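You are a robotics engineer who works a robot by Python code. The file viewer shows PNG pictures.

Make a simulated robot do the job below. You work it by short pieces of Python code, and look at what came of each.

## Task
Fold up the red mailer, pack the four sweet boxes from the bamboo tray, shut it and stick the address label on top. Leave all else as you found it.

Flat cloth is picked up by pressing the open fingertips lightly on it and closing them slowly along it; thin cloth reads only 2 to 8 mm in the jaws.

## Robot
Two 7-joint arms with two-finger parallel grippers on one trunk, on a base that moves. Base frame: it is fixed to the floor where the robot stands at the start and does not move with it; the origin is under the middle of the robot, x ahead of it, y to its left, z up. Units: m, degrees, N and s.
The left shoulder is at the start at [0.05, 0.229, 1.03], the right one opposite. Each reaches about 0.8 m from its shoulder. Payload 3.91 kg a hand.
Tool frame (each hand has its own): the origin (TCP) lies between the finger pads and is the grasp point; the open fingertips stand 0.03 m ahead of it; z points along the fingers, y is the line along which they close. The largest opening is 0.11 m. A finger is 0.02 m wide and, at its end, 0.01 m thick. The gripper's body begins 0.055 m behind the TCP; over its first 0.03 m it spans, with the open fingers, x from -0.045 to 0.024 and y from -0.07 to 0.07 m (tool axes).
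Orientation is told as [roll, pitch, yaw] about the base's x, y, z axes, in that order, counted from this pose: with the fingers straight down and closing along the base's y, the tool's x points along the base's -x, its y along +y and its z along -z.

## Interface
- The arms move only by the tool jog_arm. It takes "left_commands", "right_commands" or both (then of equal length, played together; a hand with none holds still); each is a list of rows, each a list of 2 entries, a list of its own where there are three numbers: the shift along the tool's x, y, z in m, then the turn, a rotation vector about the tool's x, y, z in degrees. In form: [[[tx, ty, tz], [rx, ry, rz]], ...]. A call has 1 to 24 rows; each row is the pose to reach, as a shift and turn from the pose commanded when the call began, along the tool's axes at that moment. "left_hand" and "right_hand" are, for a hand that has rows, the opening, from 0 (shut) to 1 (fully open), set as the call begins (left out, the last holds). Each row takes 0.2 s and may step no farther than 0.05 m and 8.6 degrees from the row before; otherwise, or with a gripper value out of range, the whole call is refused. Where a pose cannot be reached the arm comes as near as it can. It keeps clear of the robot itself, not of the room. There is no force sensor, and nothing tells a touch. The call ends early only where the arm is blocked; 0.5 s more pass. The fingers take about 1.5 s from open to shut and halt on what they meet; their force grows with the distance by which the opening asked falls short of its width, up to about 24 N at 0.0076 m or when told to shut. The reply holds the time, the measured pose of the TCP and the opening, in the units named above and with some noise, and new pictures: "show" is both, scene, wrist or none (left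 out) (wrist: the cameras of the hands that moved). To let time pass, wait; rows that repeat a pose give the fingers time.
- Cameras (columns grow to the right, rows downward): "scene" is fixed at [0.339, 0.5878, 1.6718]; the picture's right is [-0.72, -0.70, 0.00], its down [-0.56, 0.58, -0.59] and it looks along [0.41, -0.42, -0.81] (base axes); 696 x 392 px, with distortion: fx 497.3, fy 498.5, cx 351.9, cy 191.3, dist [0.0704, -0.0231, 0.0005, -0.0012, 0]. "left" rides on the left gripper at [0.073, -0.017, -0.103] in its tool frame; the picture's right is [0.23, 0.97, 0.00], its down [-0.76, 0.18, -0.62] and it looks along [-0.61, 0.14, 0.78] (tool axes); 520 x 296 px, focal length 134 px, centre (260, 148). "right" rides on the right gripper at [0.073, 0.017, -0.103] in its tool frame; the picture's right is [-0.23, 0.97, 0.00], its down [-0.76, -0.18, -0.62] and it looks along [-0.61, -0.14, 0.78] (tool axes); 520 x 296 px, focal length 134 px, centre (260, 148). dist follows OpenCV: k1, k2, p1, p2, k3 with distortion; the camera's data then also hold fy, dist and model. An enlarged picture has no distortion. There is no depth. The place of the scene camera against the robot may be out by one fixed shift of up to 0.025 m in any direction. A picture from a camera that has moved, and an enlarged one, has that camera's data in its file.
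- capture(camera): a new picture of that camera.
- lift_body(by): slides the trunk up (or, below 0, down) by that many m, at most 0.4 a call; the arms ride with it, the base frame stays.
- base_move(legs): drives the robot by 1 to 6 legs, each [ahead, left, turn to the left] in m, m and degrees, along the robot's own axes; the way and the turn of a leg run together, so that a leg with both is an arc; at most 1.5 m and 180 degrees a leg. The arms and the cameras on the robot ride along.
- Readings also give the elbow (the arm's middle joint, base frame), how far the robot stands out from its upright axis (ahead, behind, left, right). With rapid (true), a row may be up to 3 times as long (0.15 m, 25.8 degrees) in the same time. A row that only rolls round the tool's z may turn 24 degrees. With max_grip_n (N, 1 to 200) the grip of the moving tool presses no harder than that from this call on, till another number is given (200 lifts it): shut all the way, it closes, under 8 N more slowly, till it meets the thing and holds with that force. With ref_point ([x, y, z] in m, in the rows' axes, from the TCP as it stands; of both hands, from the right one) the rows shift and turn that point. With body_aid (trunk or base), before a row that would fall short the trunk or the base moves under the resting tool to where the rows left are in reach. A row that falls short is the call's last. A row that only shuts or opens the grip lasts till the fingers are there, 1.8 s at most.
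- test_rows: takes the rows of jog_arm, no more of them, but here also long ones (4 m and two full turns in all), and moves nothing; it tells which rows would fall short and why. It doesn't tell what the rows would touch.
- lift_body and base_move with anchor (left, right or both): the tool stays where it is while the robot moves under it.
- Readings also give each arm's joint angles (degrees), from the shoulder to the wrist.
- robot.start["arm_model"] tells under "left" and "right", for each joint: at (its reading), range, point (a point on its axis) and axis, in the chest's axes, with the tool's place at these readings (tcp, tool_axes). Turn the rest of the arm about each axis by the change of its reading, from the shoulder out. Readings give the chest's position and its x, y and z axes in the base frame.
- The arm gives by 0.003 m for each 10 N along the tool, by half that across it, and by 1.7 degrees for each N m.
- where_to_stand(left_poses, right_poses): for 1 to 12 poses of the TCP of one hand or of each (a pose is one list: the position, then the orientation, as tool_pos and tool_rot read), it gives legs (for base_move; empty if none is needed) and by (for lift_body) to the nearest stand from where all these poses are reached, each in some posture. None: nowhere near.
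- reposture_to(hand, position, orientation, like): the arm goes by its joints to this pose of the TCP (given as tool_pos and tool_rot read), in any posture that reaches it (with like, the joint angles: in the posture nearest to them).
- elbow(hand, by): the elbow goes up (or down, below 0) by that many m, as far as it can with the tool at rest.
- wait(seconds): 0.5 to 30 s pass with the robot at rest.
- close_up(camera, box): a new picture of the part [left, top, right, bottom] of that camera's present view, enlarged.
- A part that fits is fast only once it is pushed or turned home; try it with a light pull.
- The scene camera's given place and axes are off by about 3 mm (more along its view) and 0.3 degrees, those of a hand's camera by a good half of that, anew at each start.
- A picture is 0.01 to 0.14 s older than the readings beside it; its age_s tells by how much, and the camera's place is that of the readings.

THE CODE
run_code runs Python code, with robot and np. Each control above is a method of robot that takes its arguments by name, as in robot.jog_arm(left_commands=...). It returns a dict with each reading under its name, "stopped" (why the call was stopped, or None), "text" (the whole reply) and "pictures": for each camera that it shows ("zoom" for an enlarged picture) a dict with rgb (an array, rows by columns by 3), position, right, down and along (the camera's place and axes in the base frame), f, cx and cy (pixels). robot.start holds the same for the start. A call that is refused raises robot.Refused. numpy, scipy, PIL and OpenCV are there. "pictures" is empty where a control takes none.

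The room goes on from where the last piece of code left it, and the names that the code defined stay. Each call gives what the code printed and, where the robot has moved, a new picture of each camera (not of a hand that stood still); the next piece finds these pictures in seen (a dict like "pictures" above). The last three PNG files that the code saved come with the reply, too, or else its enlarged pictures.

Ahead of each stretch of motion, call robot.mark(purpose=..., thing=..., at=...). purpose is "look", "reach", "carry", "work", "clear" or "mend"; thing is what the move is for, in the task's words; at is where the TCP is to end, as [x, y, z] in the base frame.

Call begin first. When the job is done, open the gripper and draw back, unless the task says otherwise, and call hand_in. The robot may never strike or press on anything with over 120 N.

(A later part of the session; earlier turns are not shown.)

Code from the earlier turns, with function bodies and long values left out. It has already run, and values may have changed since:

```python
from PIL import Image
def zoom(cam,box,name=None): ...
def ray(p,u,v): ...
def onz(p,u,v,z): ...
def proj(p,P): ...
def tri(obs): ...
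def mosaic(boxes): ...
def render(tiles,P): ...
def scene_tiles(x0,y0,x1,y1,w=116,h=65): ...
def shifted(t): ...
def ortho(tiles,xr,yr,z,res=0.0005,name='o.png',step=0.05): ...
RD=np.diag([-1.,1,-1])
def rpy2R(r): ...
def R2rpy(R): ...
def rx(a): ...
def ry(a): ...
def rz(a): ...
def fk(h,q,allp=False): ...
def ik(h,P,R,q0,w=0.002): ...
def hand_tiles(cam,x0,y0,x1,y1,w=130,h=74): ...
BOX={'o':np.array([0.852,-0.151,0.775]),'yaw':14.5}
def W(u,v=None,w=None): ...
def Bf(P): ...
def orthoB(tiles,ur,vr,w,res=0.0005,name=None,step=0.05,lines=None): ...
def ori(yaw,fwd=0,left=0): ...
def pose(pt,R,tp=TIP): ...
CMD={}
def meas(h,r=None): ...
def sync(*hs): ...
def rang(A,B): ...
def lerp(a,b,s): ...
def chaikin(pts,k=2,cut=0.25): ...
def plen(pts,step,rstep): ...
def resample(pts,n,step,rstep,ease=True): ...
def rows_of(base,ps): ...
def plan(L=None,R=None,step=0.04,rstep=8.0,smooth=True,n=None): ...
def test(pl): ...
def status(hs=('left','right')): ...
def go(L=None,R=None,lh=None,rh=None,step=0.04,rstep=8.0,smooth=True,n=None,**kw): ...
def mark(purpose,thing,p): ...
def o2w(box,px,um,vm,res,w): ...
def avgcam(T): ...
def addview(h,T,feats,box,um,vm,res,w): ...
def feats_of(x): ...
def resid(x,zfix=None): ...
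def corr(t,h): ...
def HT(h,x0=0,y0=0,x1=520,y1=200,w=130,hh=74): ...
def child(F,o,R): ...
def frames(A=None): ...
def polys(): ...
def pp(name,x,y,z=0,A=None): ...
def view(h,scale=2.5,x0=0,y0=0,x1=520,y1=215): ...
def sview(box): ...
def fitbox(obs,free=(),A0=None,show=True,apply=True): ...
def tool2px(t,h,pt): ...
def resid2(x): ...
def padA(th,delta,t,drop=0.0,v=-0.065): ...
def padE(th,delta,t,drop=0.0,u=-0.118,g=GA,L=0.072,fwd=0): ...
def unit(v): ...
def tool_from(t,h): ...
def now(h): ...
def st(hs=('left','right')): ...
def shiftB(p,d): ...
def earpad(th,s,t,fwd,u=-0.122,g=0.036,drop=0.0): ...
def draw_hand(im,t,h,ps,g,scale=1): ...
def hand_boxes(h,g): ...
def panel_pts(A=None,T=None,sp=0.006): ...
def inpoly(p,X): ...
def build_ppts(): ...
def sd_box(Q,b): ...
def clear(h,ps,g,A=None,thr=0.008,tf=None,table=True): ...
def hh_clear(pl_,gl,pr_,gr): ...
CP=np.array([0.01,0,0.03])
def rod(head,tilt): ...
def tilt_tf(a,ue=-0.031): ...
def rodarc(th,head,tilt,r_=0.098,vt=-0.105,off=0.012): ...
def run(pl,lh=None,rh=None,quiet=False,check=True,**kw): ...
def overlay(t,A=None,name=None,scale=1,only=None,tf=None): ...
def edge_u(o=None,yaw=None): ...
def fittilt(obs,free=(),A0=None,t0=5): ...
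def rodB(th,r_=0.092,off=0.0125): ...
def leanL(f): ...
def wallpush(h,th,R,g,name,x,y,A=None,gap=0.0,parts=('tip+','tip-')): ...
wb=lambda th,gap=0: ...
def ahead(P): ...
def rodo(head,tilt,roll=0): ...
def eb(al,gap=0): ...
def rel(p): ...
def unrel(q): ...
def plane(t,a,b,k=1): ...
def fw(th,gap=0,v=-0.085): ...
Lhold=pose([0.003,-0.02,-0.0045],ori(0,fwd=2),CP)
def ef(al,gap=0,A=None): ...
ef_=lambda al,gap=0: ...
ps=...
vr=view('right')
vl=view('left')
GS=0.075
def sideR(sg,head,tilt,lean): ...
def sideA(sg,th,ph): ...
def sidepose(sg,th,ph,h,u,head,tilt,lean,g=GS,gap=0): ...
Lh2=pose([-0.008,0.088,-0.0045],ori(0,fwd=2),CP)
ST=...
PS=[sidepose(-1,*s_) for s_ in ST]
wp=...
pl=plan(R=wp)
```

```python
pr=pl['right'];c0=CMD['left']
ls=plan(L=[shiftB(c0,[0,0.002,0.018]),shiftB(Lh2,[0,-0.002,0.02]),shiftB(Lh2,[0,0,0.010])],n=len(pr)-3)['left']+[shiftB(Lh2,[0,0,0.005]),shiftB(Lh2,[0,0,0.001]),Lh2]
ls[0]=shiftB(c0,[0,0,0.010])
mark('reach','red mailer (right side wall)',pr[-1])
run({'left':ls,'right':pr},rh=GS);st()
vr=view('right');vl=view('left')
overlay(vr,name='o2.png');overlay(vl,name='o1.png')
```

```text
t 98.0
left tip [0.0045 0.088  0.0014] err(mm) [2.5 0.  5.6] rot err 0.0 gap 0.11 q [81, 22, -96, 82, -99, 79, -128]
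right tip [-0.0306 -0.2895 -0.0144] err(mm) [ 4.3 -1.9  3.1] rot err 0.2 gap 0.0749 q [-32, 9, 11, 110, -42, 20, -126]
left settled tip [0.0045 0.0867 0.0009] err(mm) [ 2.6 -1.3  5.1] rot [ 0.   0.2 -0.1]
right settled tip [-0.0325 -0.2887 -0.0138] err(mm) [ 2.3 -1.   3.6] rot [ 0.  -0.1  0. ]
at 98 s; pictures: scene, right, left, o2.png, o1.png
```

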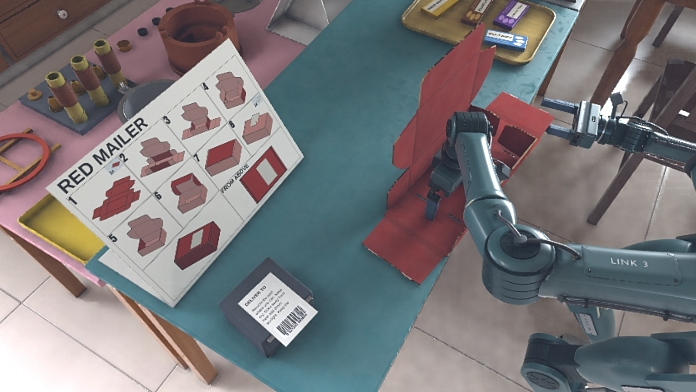

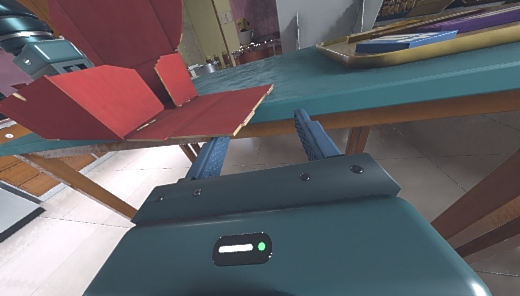

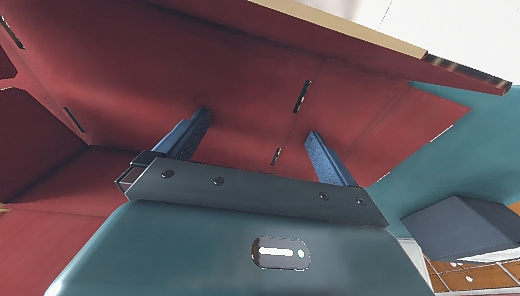

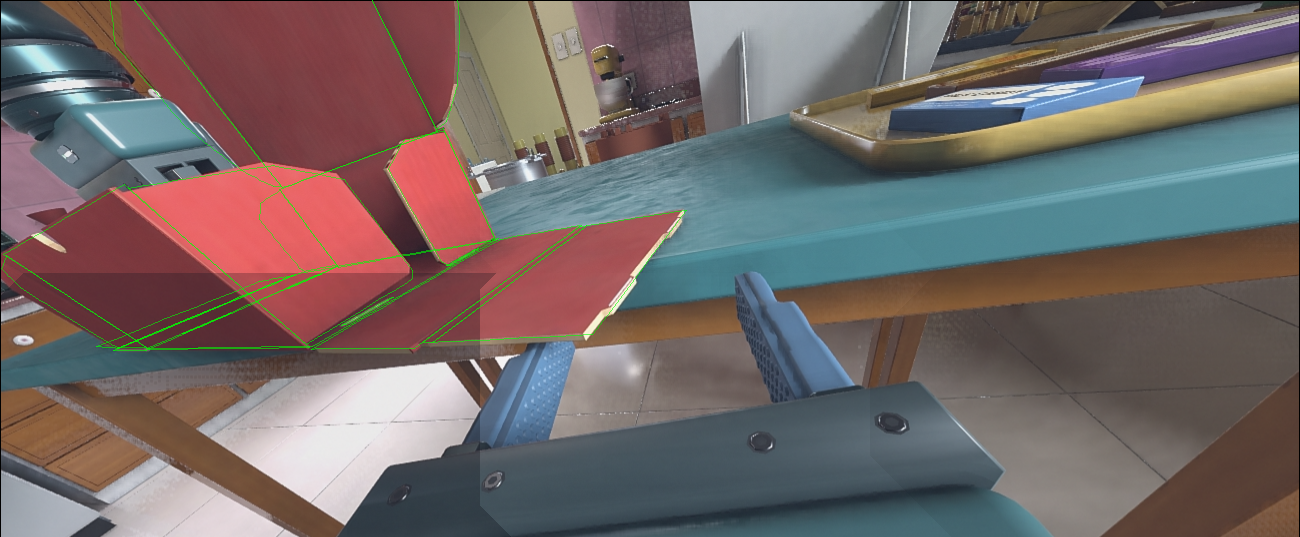

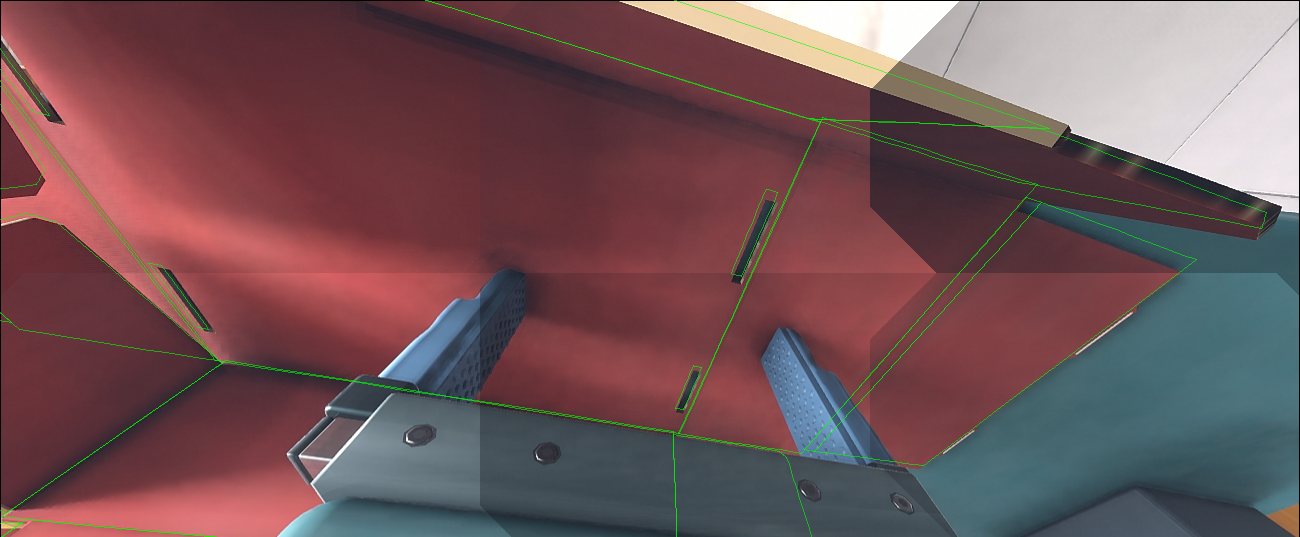

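```python
CMD['right']=shiftB(CMD['right'],[0.002,-0.001,0.0025])
pr=plan(R=PS[0:7],step=0.022,smooth=False)['right']
mark('work','red mailer (right side wall)',pr[-1])
run({'left':[Lh2]*len(pr),'right':pr});st()
vr=view('right');vl=view('left');vs_=sview([420,40,580,180])
A=sideA(-1,65,44)
overlay(vr,A,name='o2.png');overlay(vl,A,name='o1.png');overlay(vs_,A,name='o3.png',scale=1.8)
```

```text
t 100.3
left tip [0.0045 0.088  0.0014] err(mm) [2.5 0.  5.6] rot err 0.1 gap 0.1099 q [80, 22, -96, 82, -99, 79, -128]
right tip [-0.0381 -0.1798  0.1041] err(mm) [-0.3  0.7 -1.4] rot err 0.1 gap 0.0747 q [6, 65, -23, 141, 36, -51, -102]
left settled tip [0.0046 0.0867 0.0009] err(mm) [ 2.7 -1.4  5. ] rot [ 0.   0.2 -0.1]
right settled tip [-0.0396 -0.1805  0.1048] err(mm) [-1.8  0.  -0.8] rot [-0.1 -0.1  0. ]
at 100 s; pictures: scene, right, o2.png, o1.png, o3.png
```

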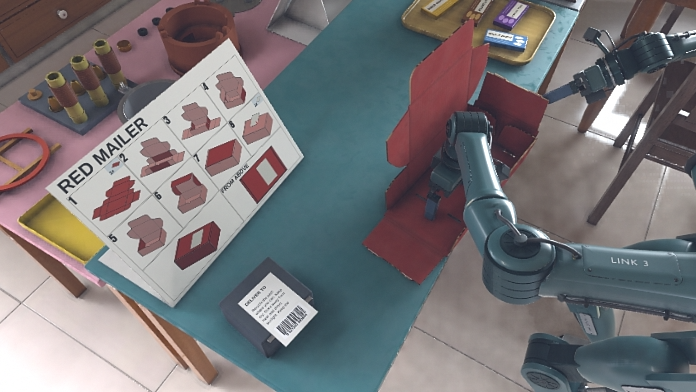

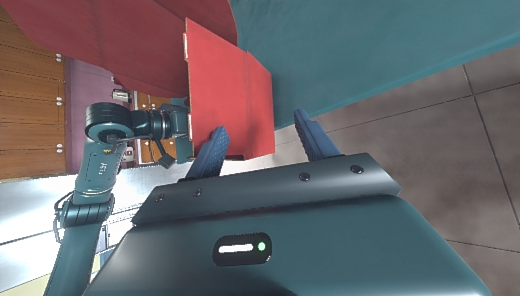

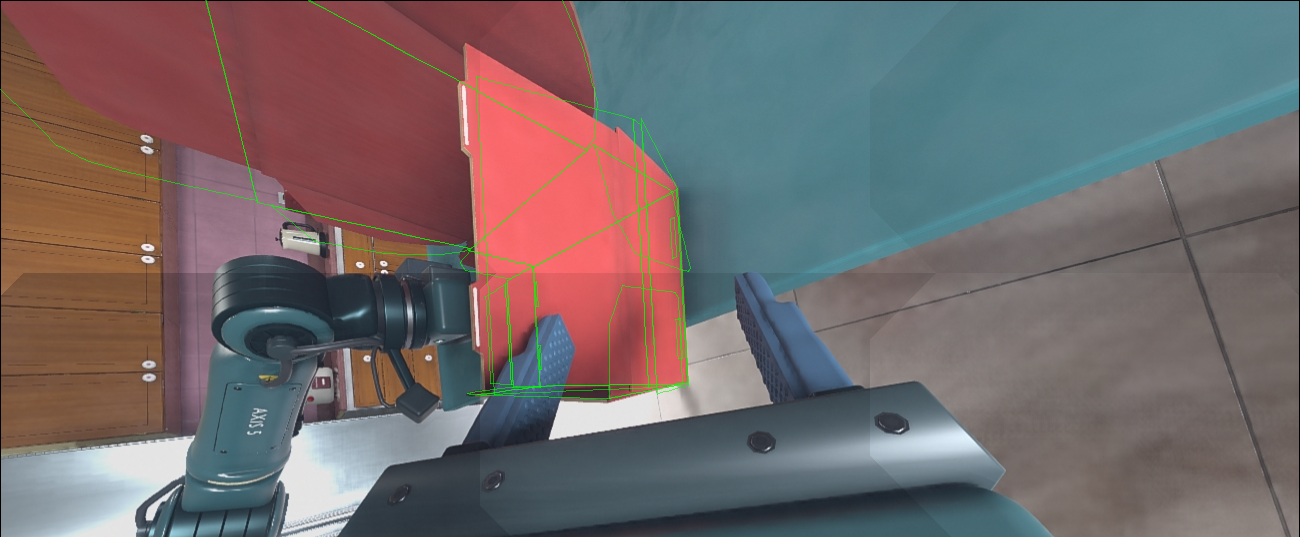

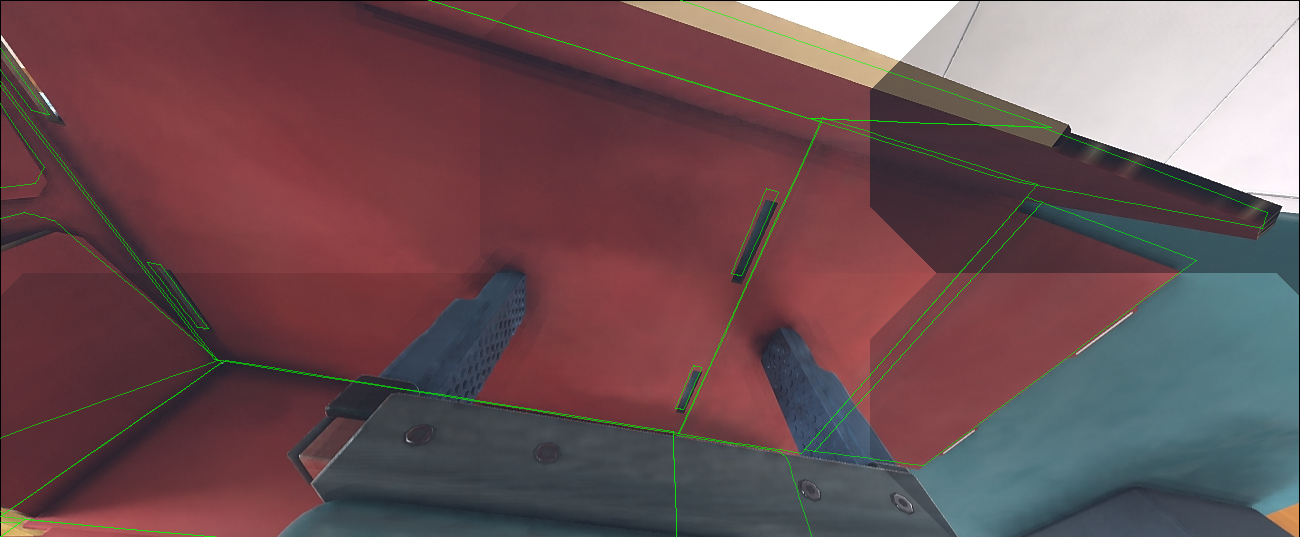

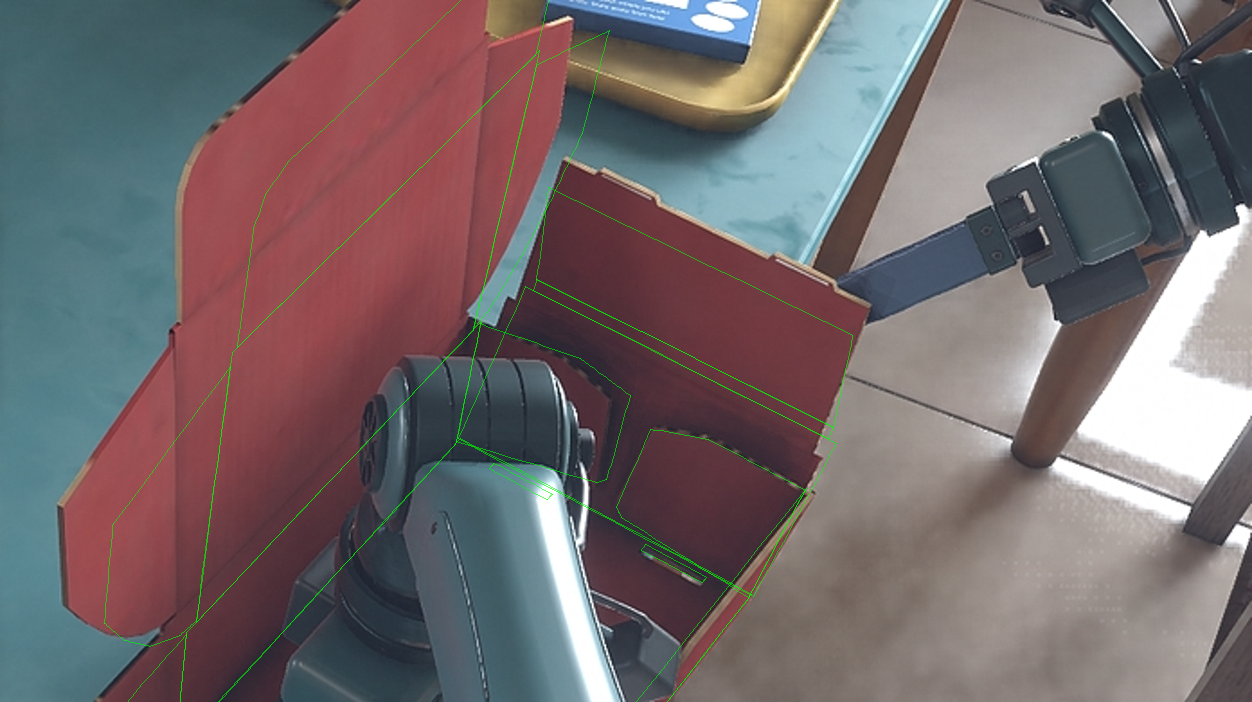

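```python
k=1.8
s_=fitbox([(vl,(752,242),'base',(-0.0403,0.1138)),(vl,(689,389),'base',(0.0403,0.1138)),(vl,(186,299),'base',(0.0403,-0.1138)),(vs_,(673/k,565/k),'base',(-0.0403,-0.1138)),(vr,(466,44),'iR',(0.077,0.071,0)),(vr,(618,128),'sR',(0.0805,0.078,0)),(vr,(608,401),'sR',(0.0805,-0.078,0)),(vs_,(566/k,159/k),'iR',(0.077,0.071,0)),(vs_,(873/k,305/k),'iR',(0.077,-0.071,0)),(vs_,(507/k,299/k),'sR',(0.0805,0.078,0)),(vs_,(821/k,457/k),'sR',(0.0805,-0.078,0)),(vs_,(176/k,328/k),'lid',(0.153,0.1093,0)),(vs_,(572/k,20/k),'wR',(0.0705,0.121,0)),(vs_,(470/k,316/k),'back',(0.0782,-0.116,0)),(vs_,(610/k,400/k),'eBR',(0.072,0.06,0))],free=('sR','rR','back','eBR'),A0=dict(sR=77,rR=5,iR=5,back=80))
overlay(vr,name='o2.png');overlay(vs_,name='o3.png',scale=1.8)
print(clear('right',now('right'),GS,thr=0.005))
```

```text
shift(mm, box axes) [0.9 1.4 0. ] dyaw -0.75 {'sR': np.float64(79.7), 'rR': np.float64(0.6), 'back': np.float64(82.3), 'eBR': np.float64(87.0)} res [1.4 2.2 1.5 0.4 2.3 5.5 9.3 1.9 0.3 0.9 2.6 1.1 1.5 1.1 0. ]
[('iR', 'tip-', 2.3)]
at 100 s; pictures: o2.png, o3.png
```

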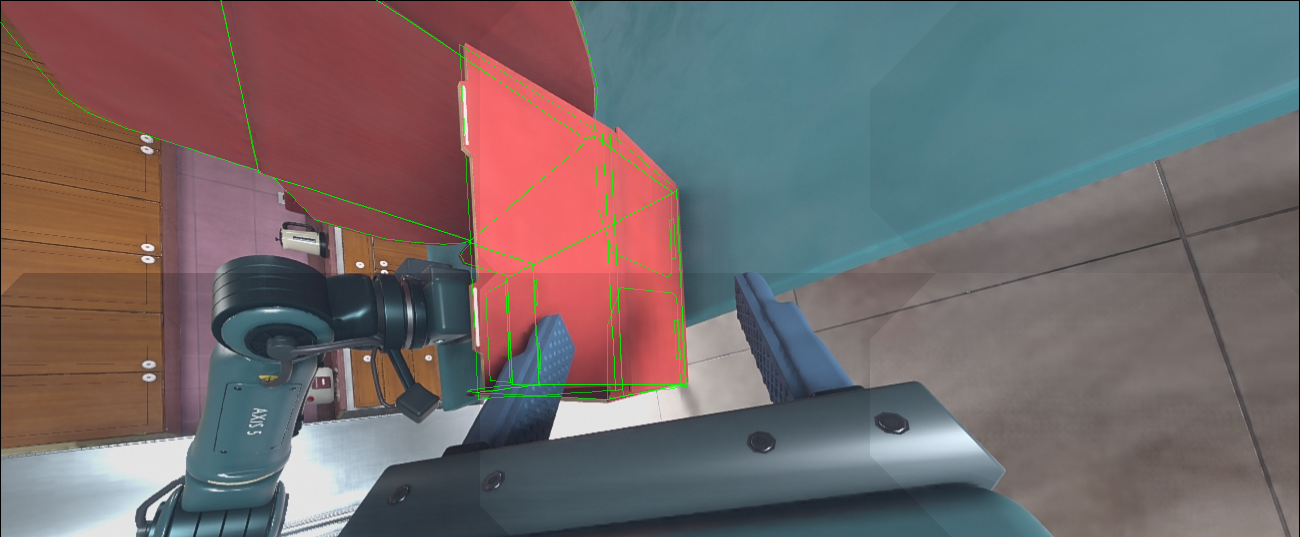

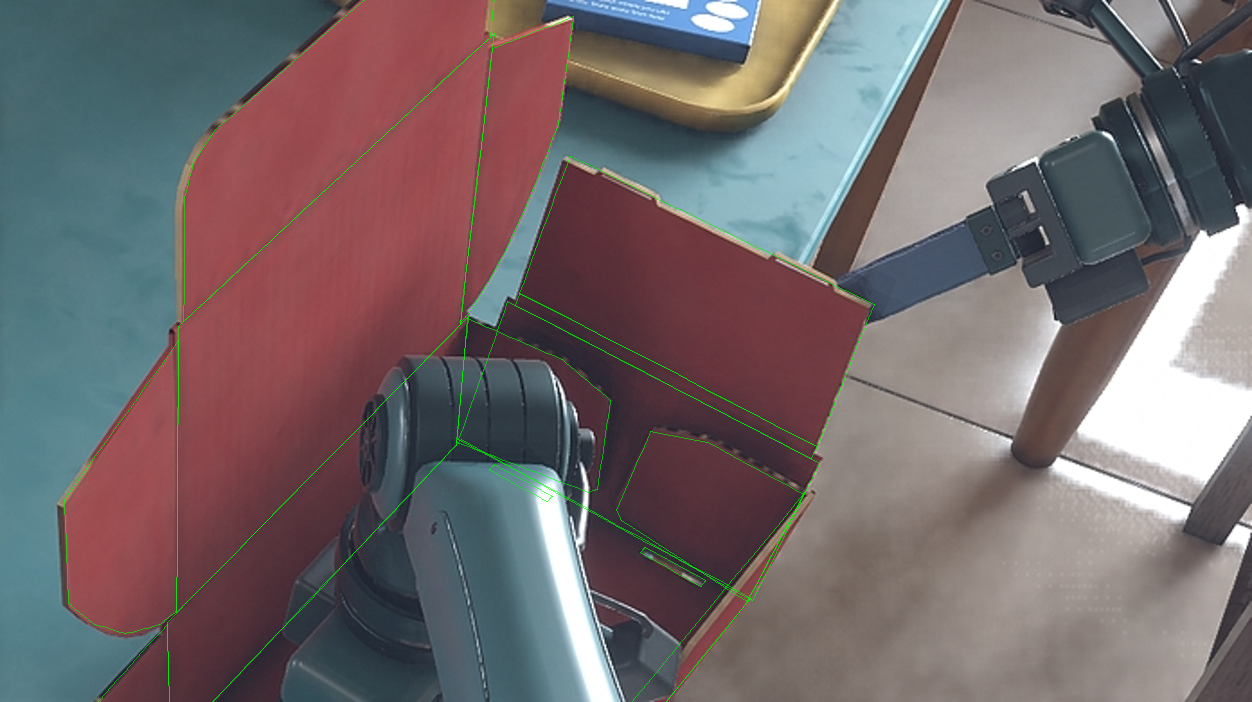

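```python
pr=plan(R=PS[7:12],step=0.014,smooth=False)['right']
mark('work','red mailer (right side wall)',pr[-1])
run({'left':[Lh2]*len(pr),'right':pr});st()
vr=view('right');vl=view('left');vs_=sview([440,70,560,180])
A=sideA(-1,91,78)
overlay(vr,A,name='o2.png');overlay(vl,A,name='o1.png');overlay(vs_,A,name='o3.png',scale=1.8)
```

```text
t 102.4
left tip [0.0025 0.0867 0.0014] err(mm) [2.5 0.  5.6] rot err 0.1 gap 0.1099 q [81, 22, -96, 82, -99, 79, -128]
right tip [-0.0379 -0.099   0.0728] err(mm) [-2.3 -0.2  1.8] rot err 0.2 gap 0.075 q [30, 46, -35, 116, 79, -68, -124]
left settled tip [0.0025 0.0853 0.001 ] err(mm) [ 2.6 -1.3  5.1] rot [ 0.   0.1 -0.1]
right settled tip [-0.0385 -0.098   0.0737] err(mm) [-3.   0.8  2.7] rot [ 0.3 -0.  -0. ]
at 102 s; pictures: scene, right, o2.png, o1.png, o3.png
```

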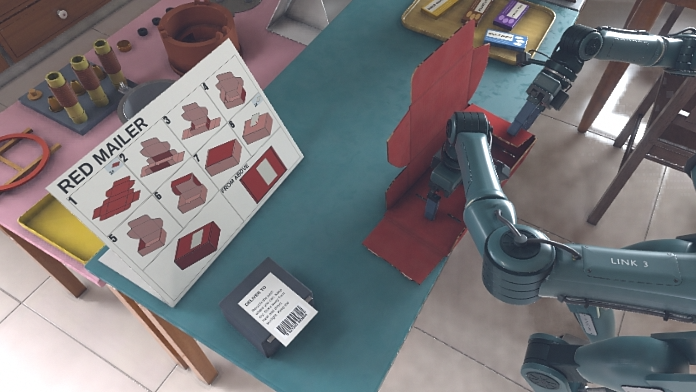

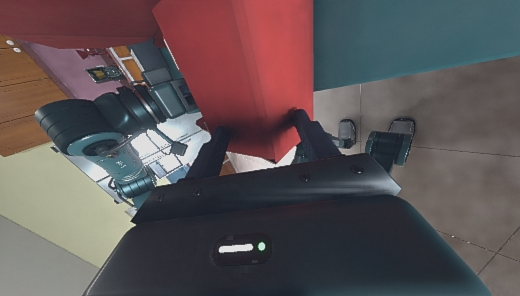

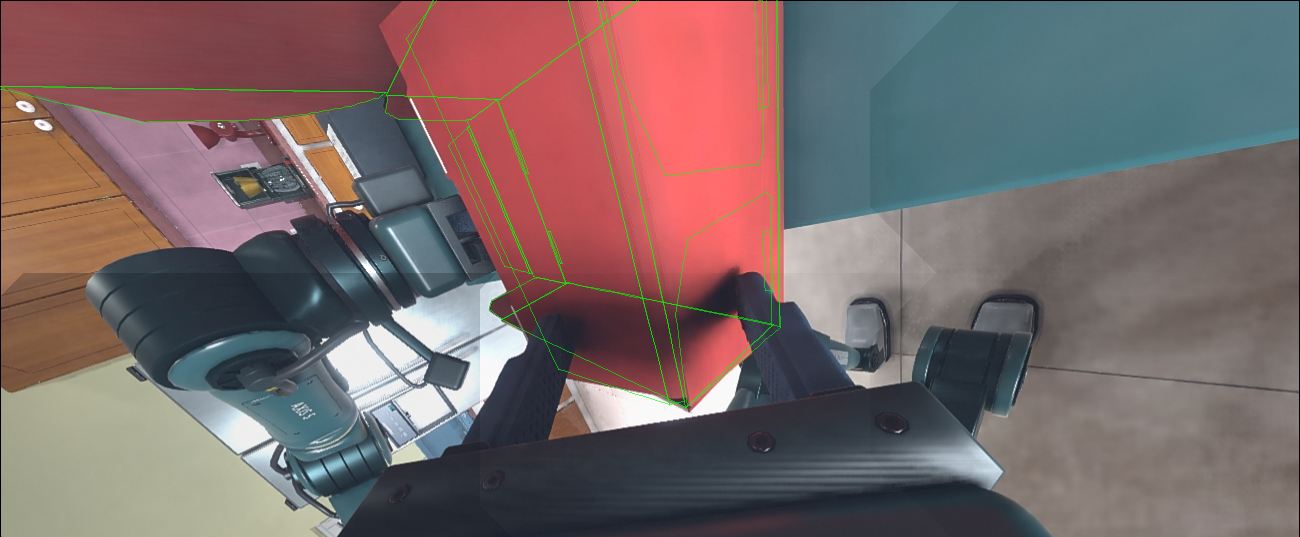

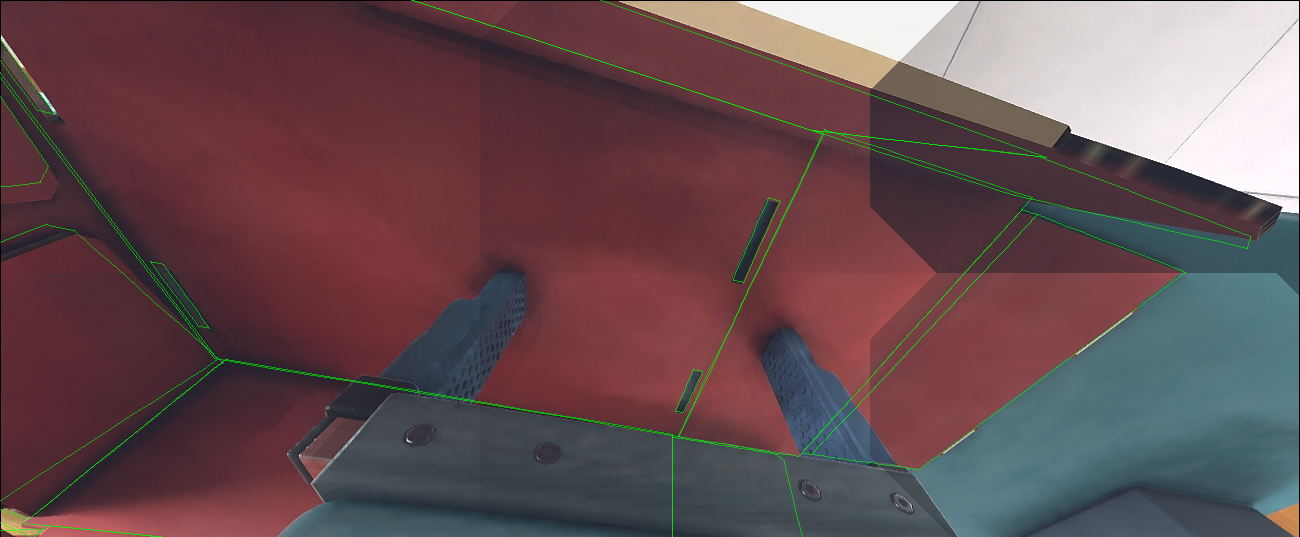

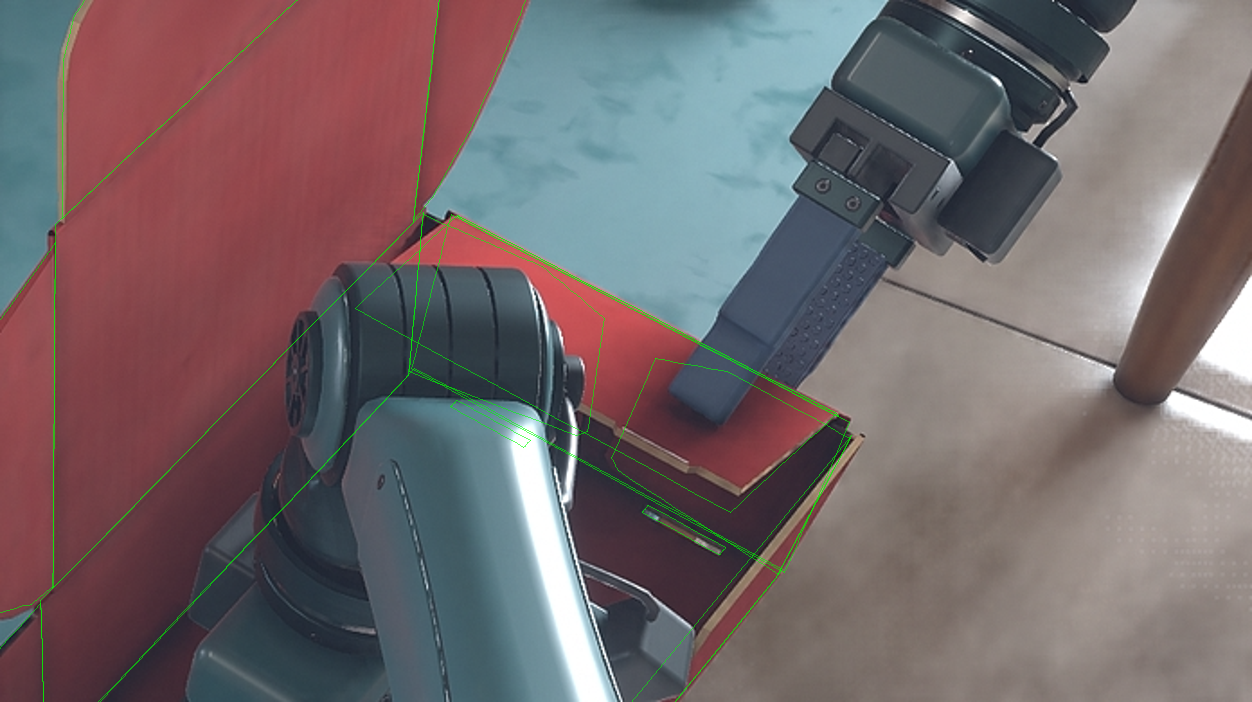

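```python
def straddle(sg,L,g,wO,u=-0.035,vO=0.1212,tilt=3):
    return pose([u,sg*vO,wO],sideR(sg,-90,tilt,L),[0,-sg*g/2,0.03])
K=[(45,0.075,0.034),(33,0.059,0.029),(19,0.042,0.026),(7,0.025,0.024),(0,0.009,0.024)]
for L,g,wO in K:
    p=straddle(-1,L,g,wO);I=Bf(p[0]+p[1]@np.array([0,-g/2,0.03]));print(I,np.hypot(I[1]+0.114,I[2]-0.0815),90-np.degrees(np.arctan2(I[2]-0.0815,I[1]+0.114)),[c for c in clear('right',p,g,sideA(-1,90,170),thr=0.006) if c[0] not in('iR','sR','rR','eFR')])
mark('work','red mailer (roll the right side in)',straddle(-1,*K[-1]))
def step(h,p,g,n,other,**kw):
    ps=plan(**{'R' if h=='right' else 'L':[p]},n=n)[h]
    oh='left' if h=='right' else 'right'
    return run({h:ps,oh:[other]*n},**{'rh' if h=='right' else 'lh':g},**kw)
step('right',straddle(-1,*K[0]),None,3,Lh2)
step('right',straddle(-1,*K[1]),K[1][1],4,Lh2,max_grip_n=6)
step('right',straddle(-1,*K[2]),K[2][1],4,Lh2)
st()
vr=view('right');vl=view('left');vs_=sview([440,70,560,180])
A=sideA(-1,90,140)
overlay(vr,A,name='o2.png');overlay(vl,A,name='o1.png');overlay(vs_,A,name='o3.png',scale=1.8)
```

```text
[-0.035  -0.0682  0.087 ] 0.04616577585576109 83.11650381960268 []
[-0.035  -0.0717  0.0611] 0.04693097765394913 115.71931149961554 []
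[-0.035  -0.0815  0.0397] 0.05297585893025489 142.1418005805563 []
[-0.035  -0.0964  0.027 ] 0.057231101886293566 162.07548974516732 []
[-0.035  -0.1122  0.024 ] 0.057528167014081005 178.20697853392704 []
t 103.3
right tip [-0.0367 -0.0969  0.0619] err(mm) [-1.6 -2.2  1.4] rot err 0.2 gap 0.0751 q [31, 45, -36, 114, 79, -69, -125]
left tip [0.0025 0.0867 0.0014] err(mm) [2.5 0.  5.6] rot err 0.1 gap 0.1099 q [81, 22, -96, 82, -99, 79, -128]
t 104.7
right tip [-0.0364 -0.0975  0.0453] err(mm) [-1.5 -1.1  0.2] rot err 0.2 gap 0.0608 q [38, 42, -43, 114, 71, -78, -118]
left tip [0.0025 0.0867 0.0014] err(mm) [2.5 0.  5.6] rot err 0.1 gap 0.1099 q [81, 22, -96, 82, -99, 79, -128]
t 106.0
right tip [-0.0364 -0.1018  0.033 ] err(mm) [-1.5 -0.5  0.1] rot err 0.2 gap 0.0447 q [45, 37, -51, 112, 64, -90, -112]
left tip [0.0025 0.0867 0.0014] err(mm) [2.5 0.  5.6] rot err 0.1 gap 0.1099 q [81, 22, -96, 82, -99, 79, -128]
left settled tip [0.0026 0.0853 0.001 ] err(mm) [ 2.7 -1.3  5.1] rot [ 0.   0.1 -0.1]
right settled tip [-0.0377 -0.1018  0.0332] err(mm) [-2.7 -0.5  0.3] rot [ 0.   0.  -0.1]
at 106 s; pictures: scene, right, o2.png, o1.png, o3.png
```

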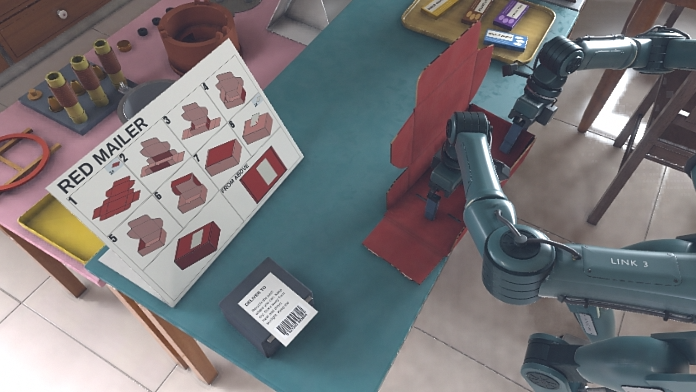

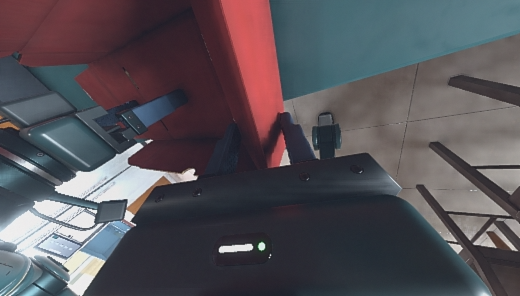

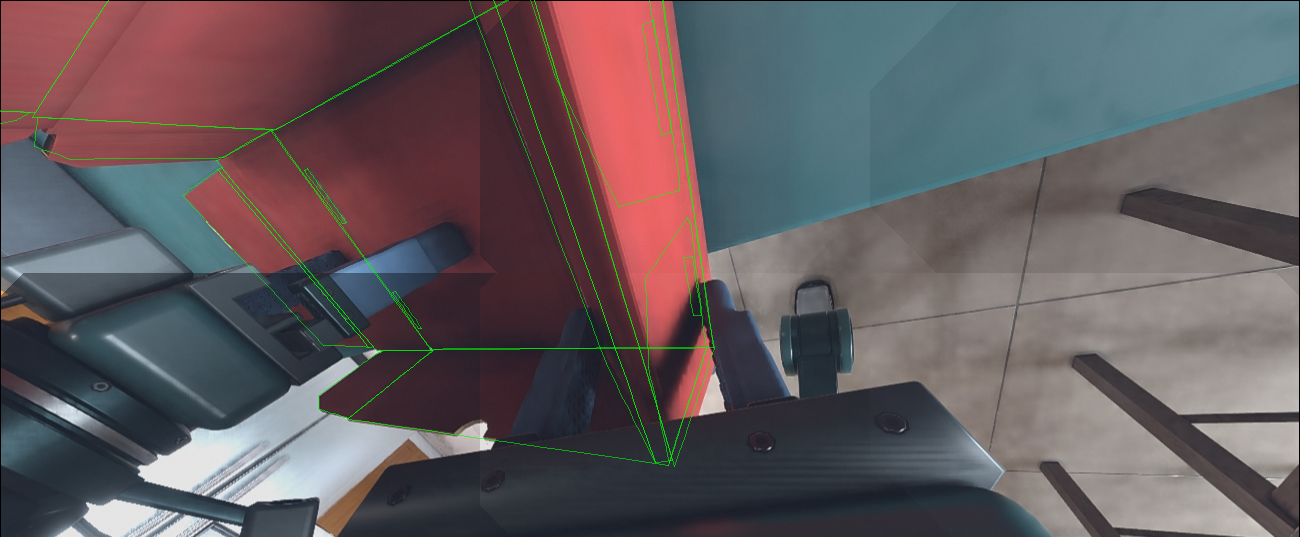

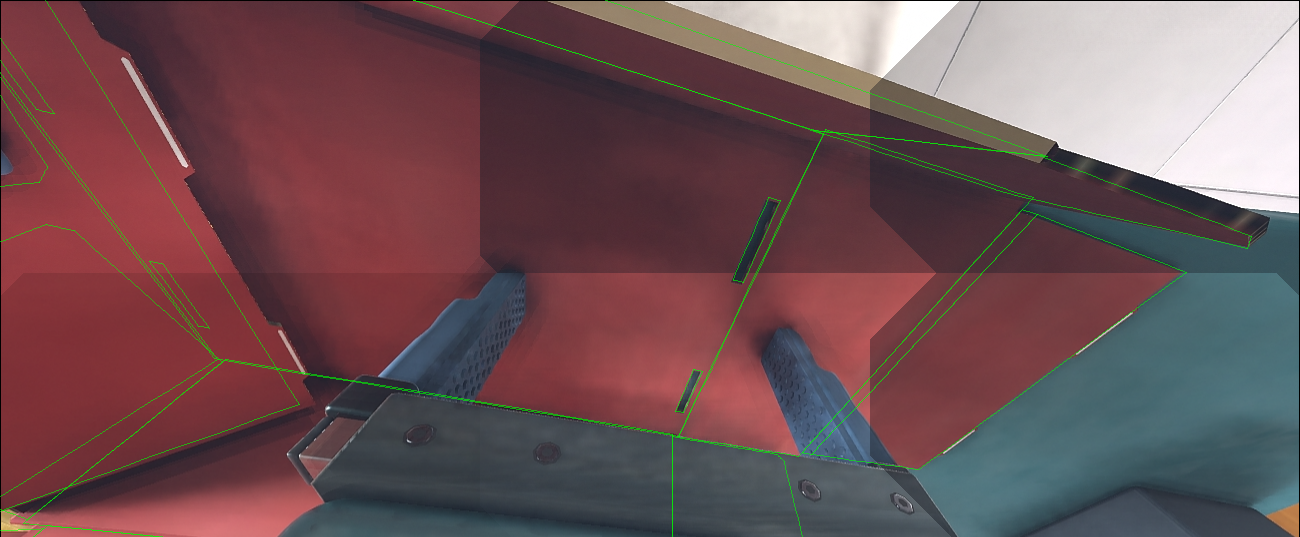

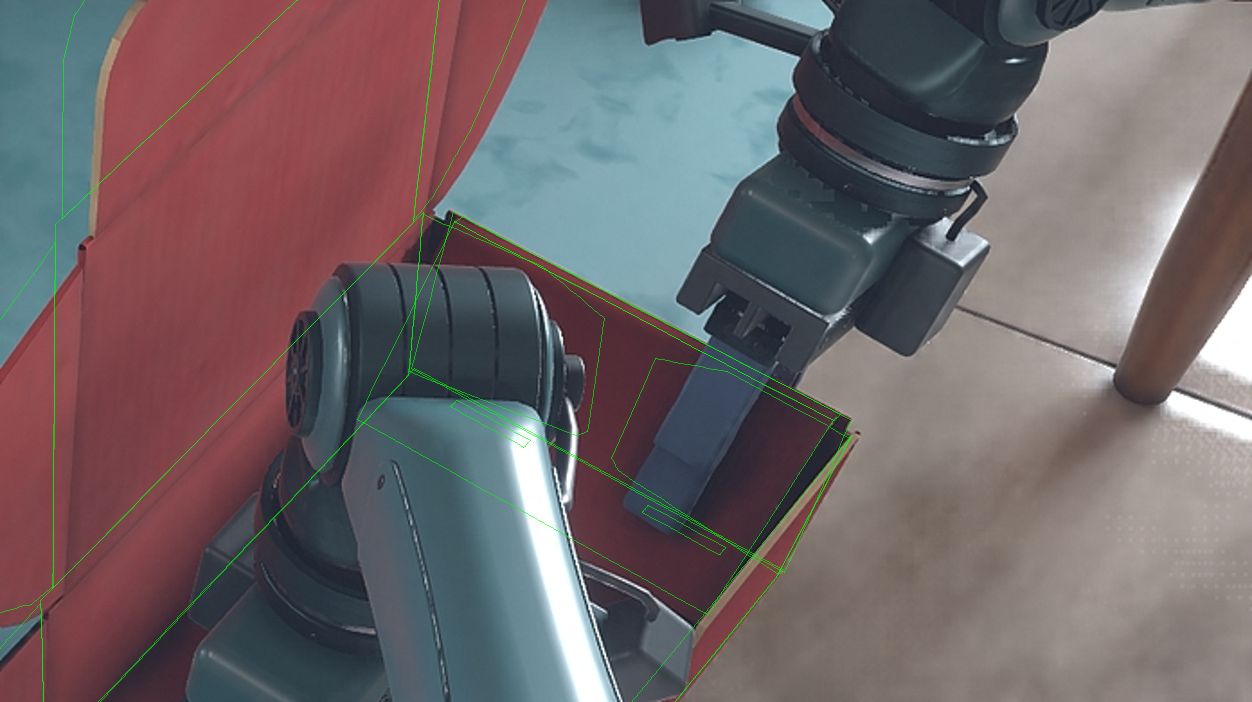

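```python
a=view('left');b=view('right')
Image.fromarray(a['rgb']).save('a.png');Image.fromarray(b['rgb']).save('b.png')
c=robot.capture(camera='scene')['pictures']['scene'];Image.fromarray(c['rgb']).resize((1392,784),Image.BICUBIC).save('c.png')
st()
```

```text
left settled tip [0.0026 0.0853 0.001 ] err(mm) [ 2.7 -1.3  5.1] rot [ 0.   0.1 -0.1]
right settled tip [-0.0377 -0.1018  0.0332] err(mm) [-2.7 -0.5  0.3] rot [ 0.   0.  -0.1]
at 106 s; pictures: a.png, b.png, c.png
```

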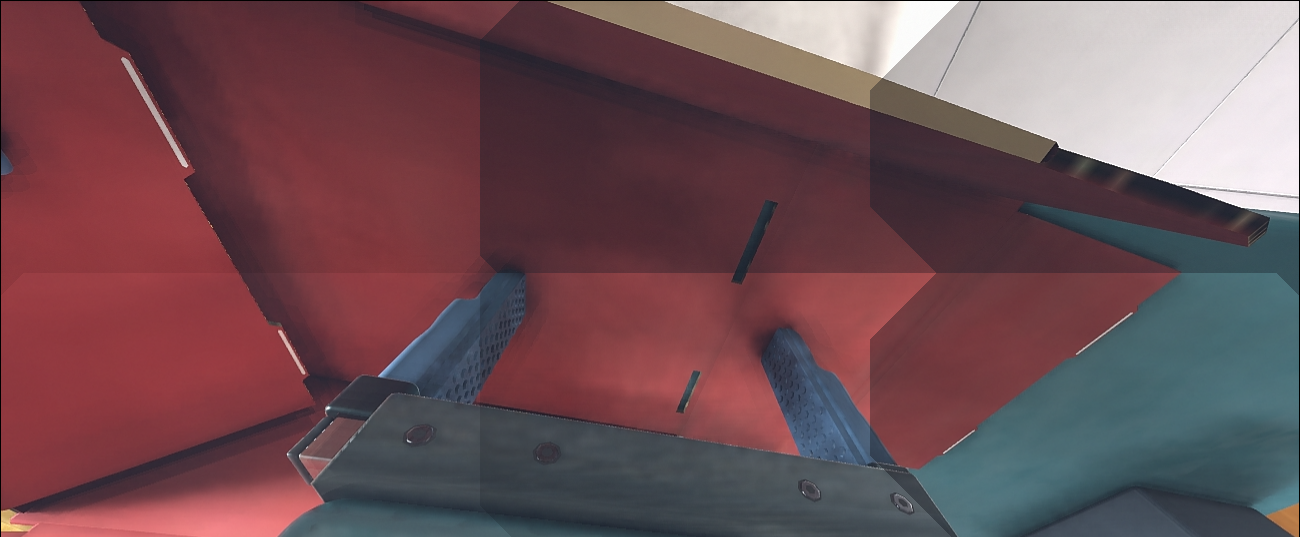

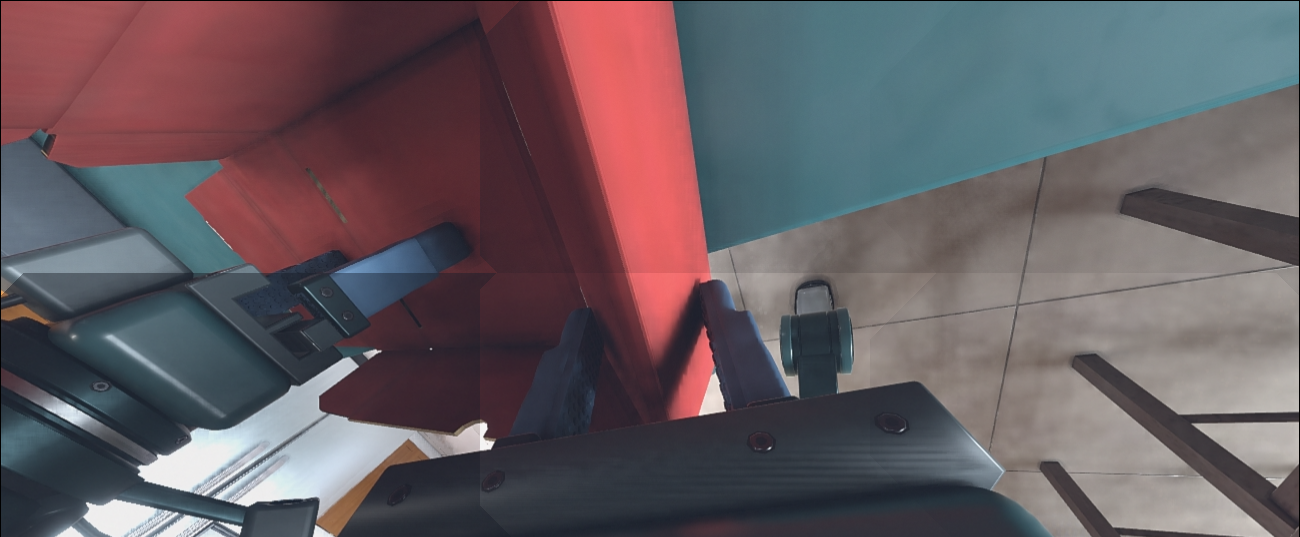

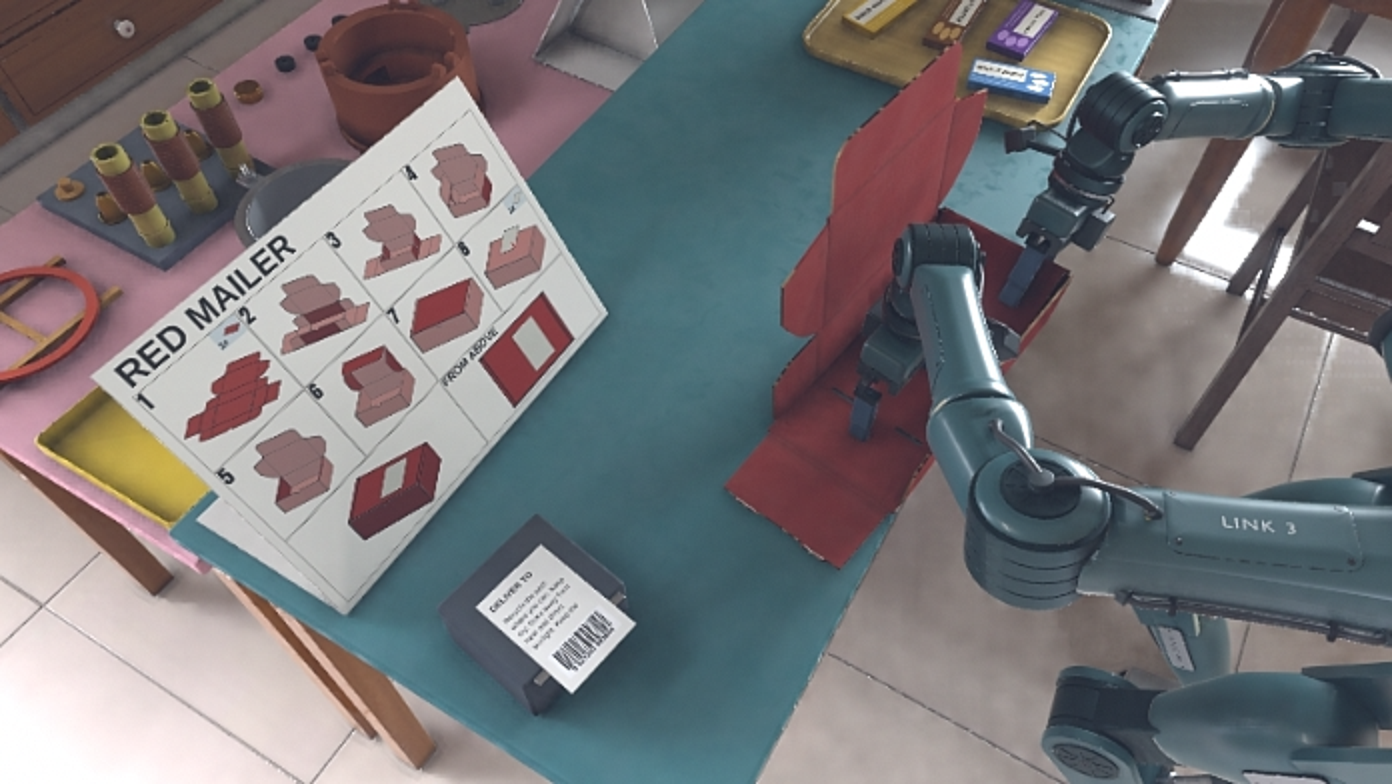

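```python
mark('work','mailer right inner panel',straddle(-1,*K[4]))
step('right',straddle(-1,*K[3]),K[3][1],4,Lh2,max_grip_n=10)
a=view('left');Image.fromarray(a['rgb']).save('a.png')
st()
```

```text
t 107.3
right tip [-0.0375 -0.1082  0.0256] err(mm) [-2.5  0.7  0. ] rot err 0.1 gap 0.0266 q [51, 32, -57, 108, 60, -100, -108]
left tip [0.0025 0.0867 0.0014] err(mm) [2.5 0.  5.6] rot err 0.1 gap 0.1099 q [81, 22, -96, 82, -99, 79, -128]
left settled tip [0.0026 0.0853 0.001 ] err(mm) [ 2.7 -1.3  5.1] rot [ 0.   0.1 -0.1]
right settled tip [-0.0371 -0.1086  0.0267] err(mm) [-2.   0.2  1.2] rot [-0.   0.1  0. ]
at 107 s; pictures: scene, right, a.png
```

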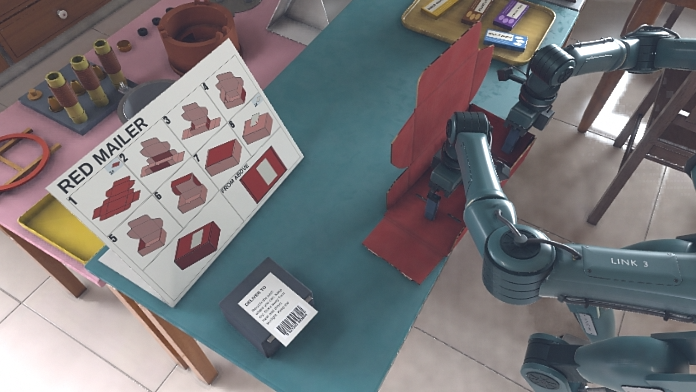

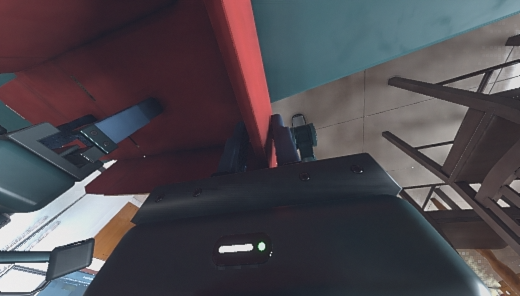

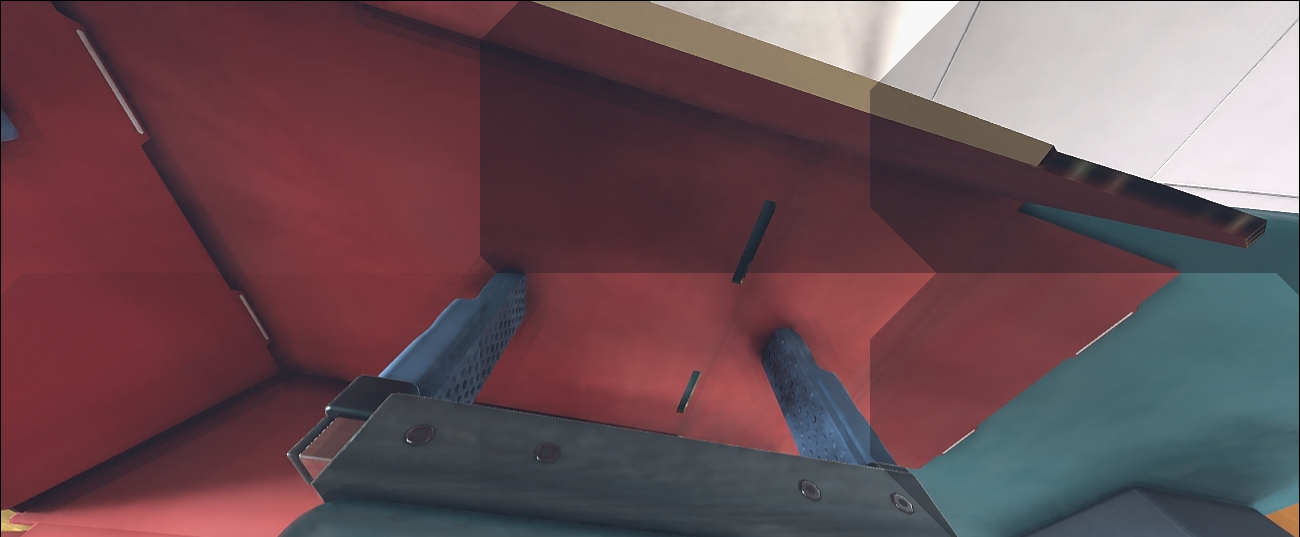

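```python
step('right',straddle(-1,*K[4]),0.0,4,Lh2,max_grip_n=20)
a=view('left');Image.fromarray(a['rgb']).save('a.png')
z=zoom('left',[0,0,130,160]);Image.fromarray(z['rgb']).save('b.png')
st()
```

```text
t 108.5
right tip [-0.0352 -0.1112  0.0258] err(mm) [-0.2  4.6  1.7] rot err 1.7 gap 0.0242 q [55, 31, -62, 107, 61, -103, -106]
left tip [0.0023 0.0863 0.0014] err(mm) [ 2.3 -0.3  5.6] rot err 0.1 gap 0.1099 q [80, 22, -96, 82, -99, 79, -128]
left settled tip [0.0025 0.0851 0.0009] err(mm) [ 2.6 -1.6  5.1] rot [-0.   0.1 -0. ]
right settled tip [-0.0373 -0.1107  0.0271] err(mm) [-2.3  5.2  3.1] rot [ 1.5 -0.   0.3]
at 109 s; pictures: scene, right, a.png, b.png
```

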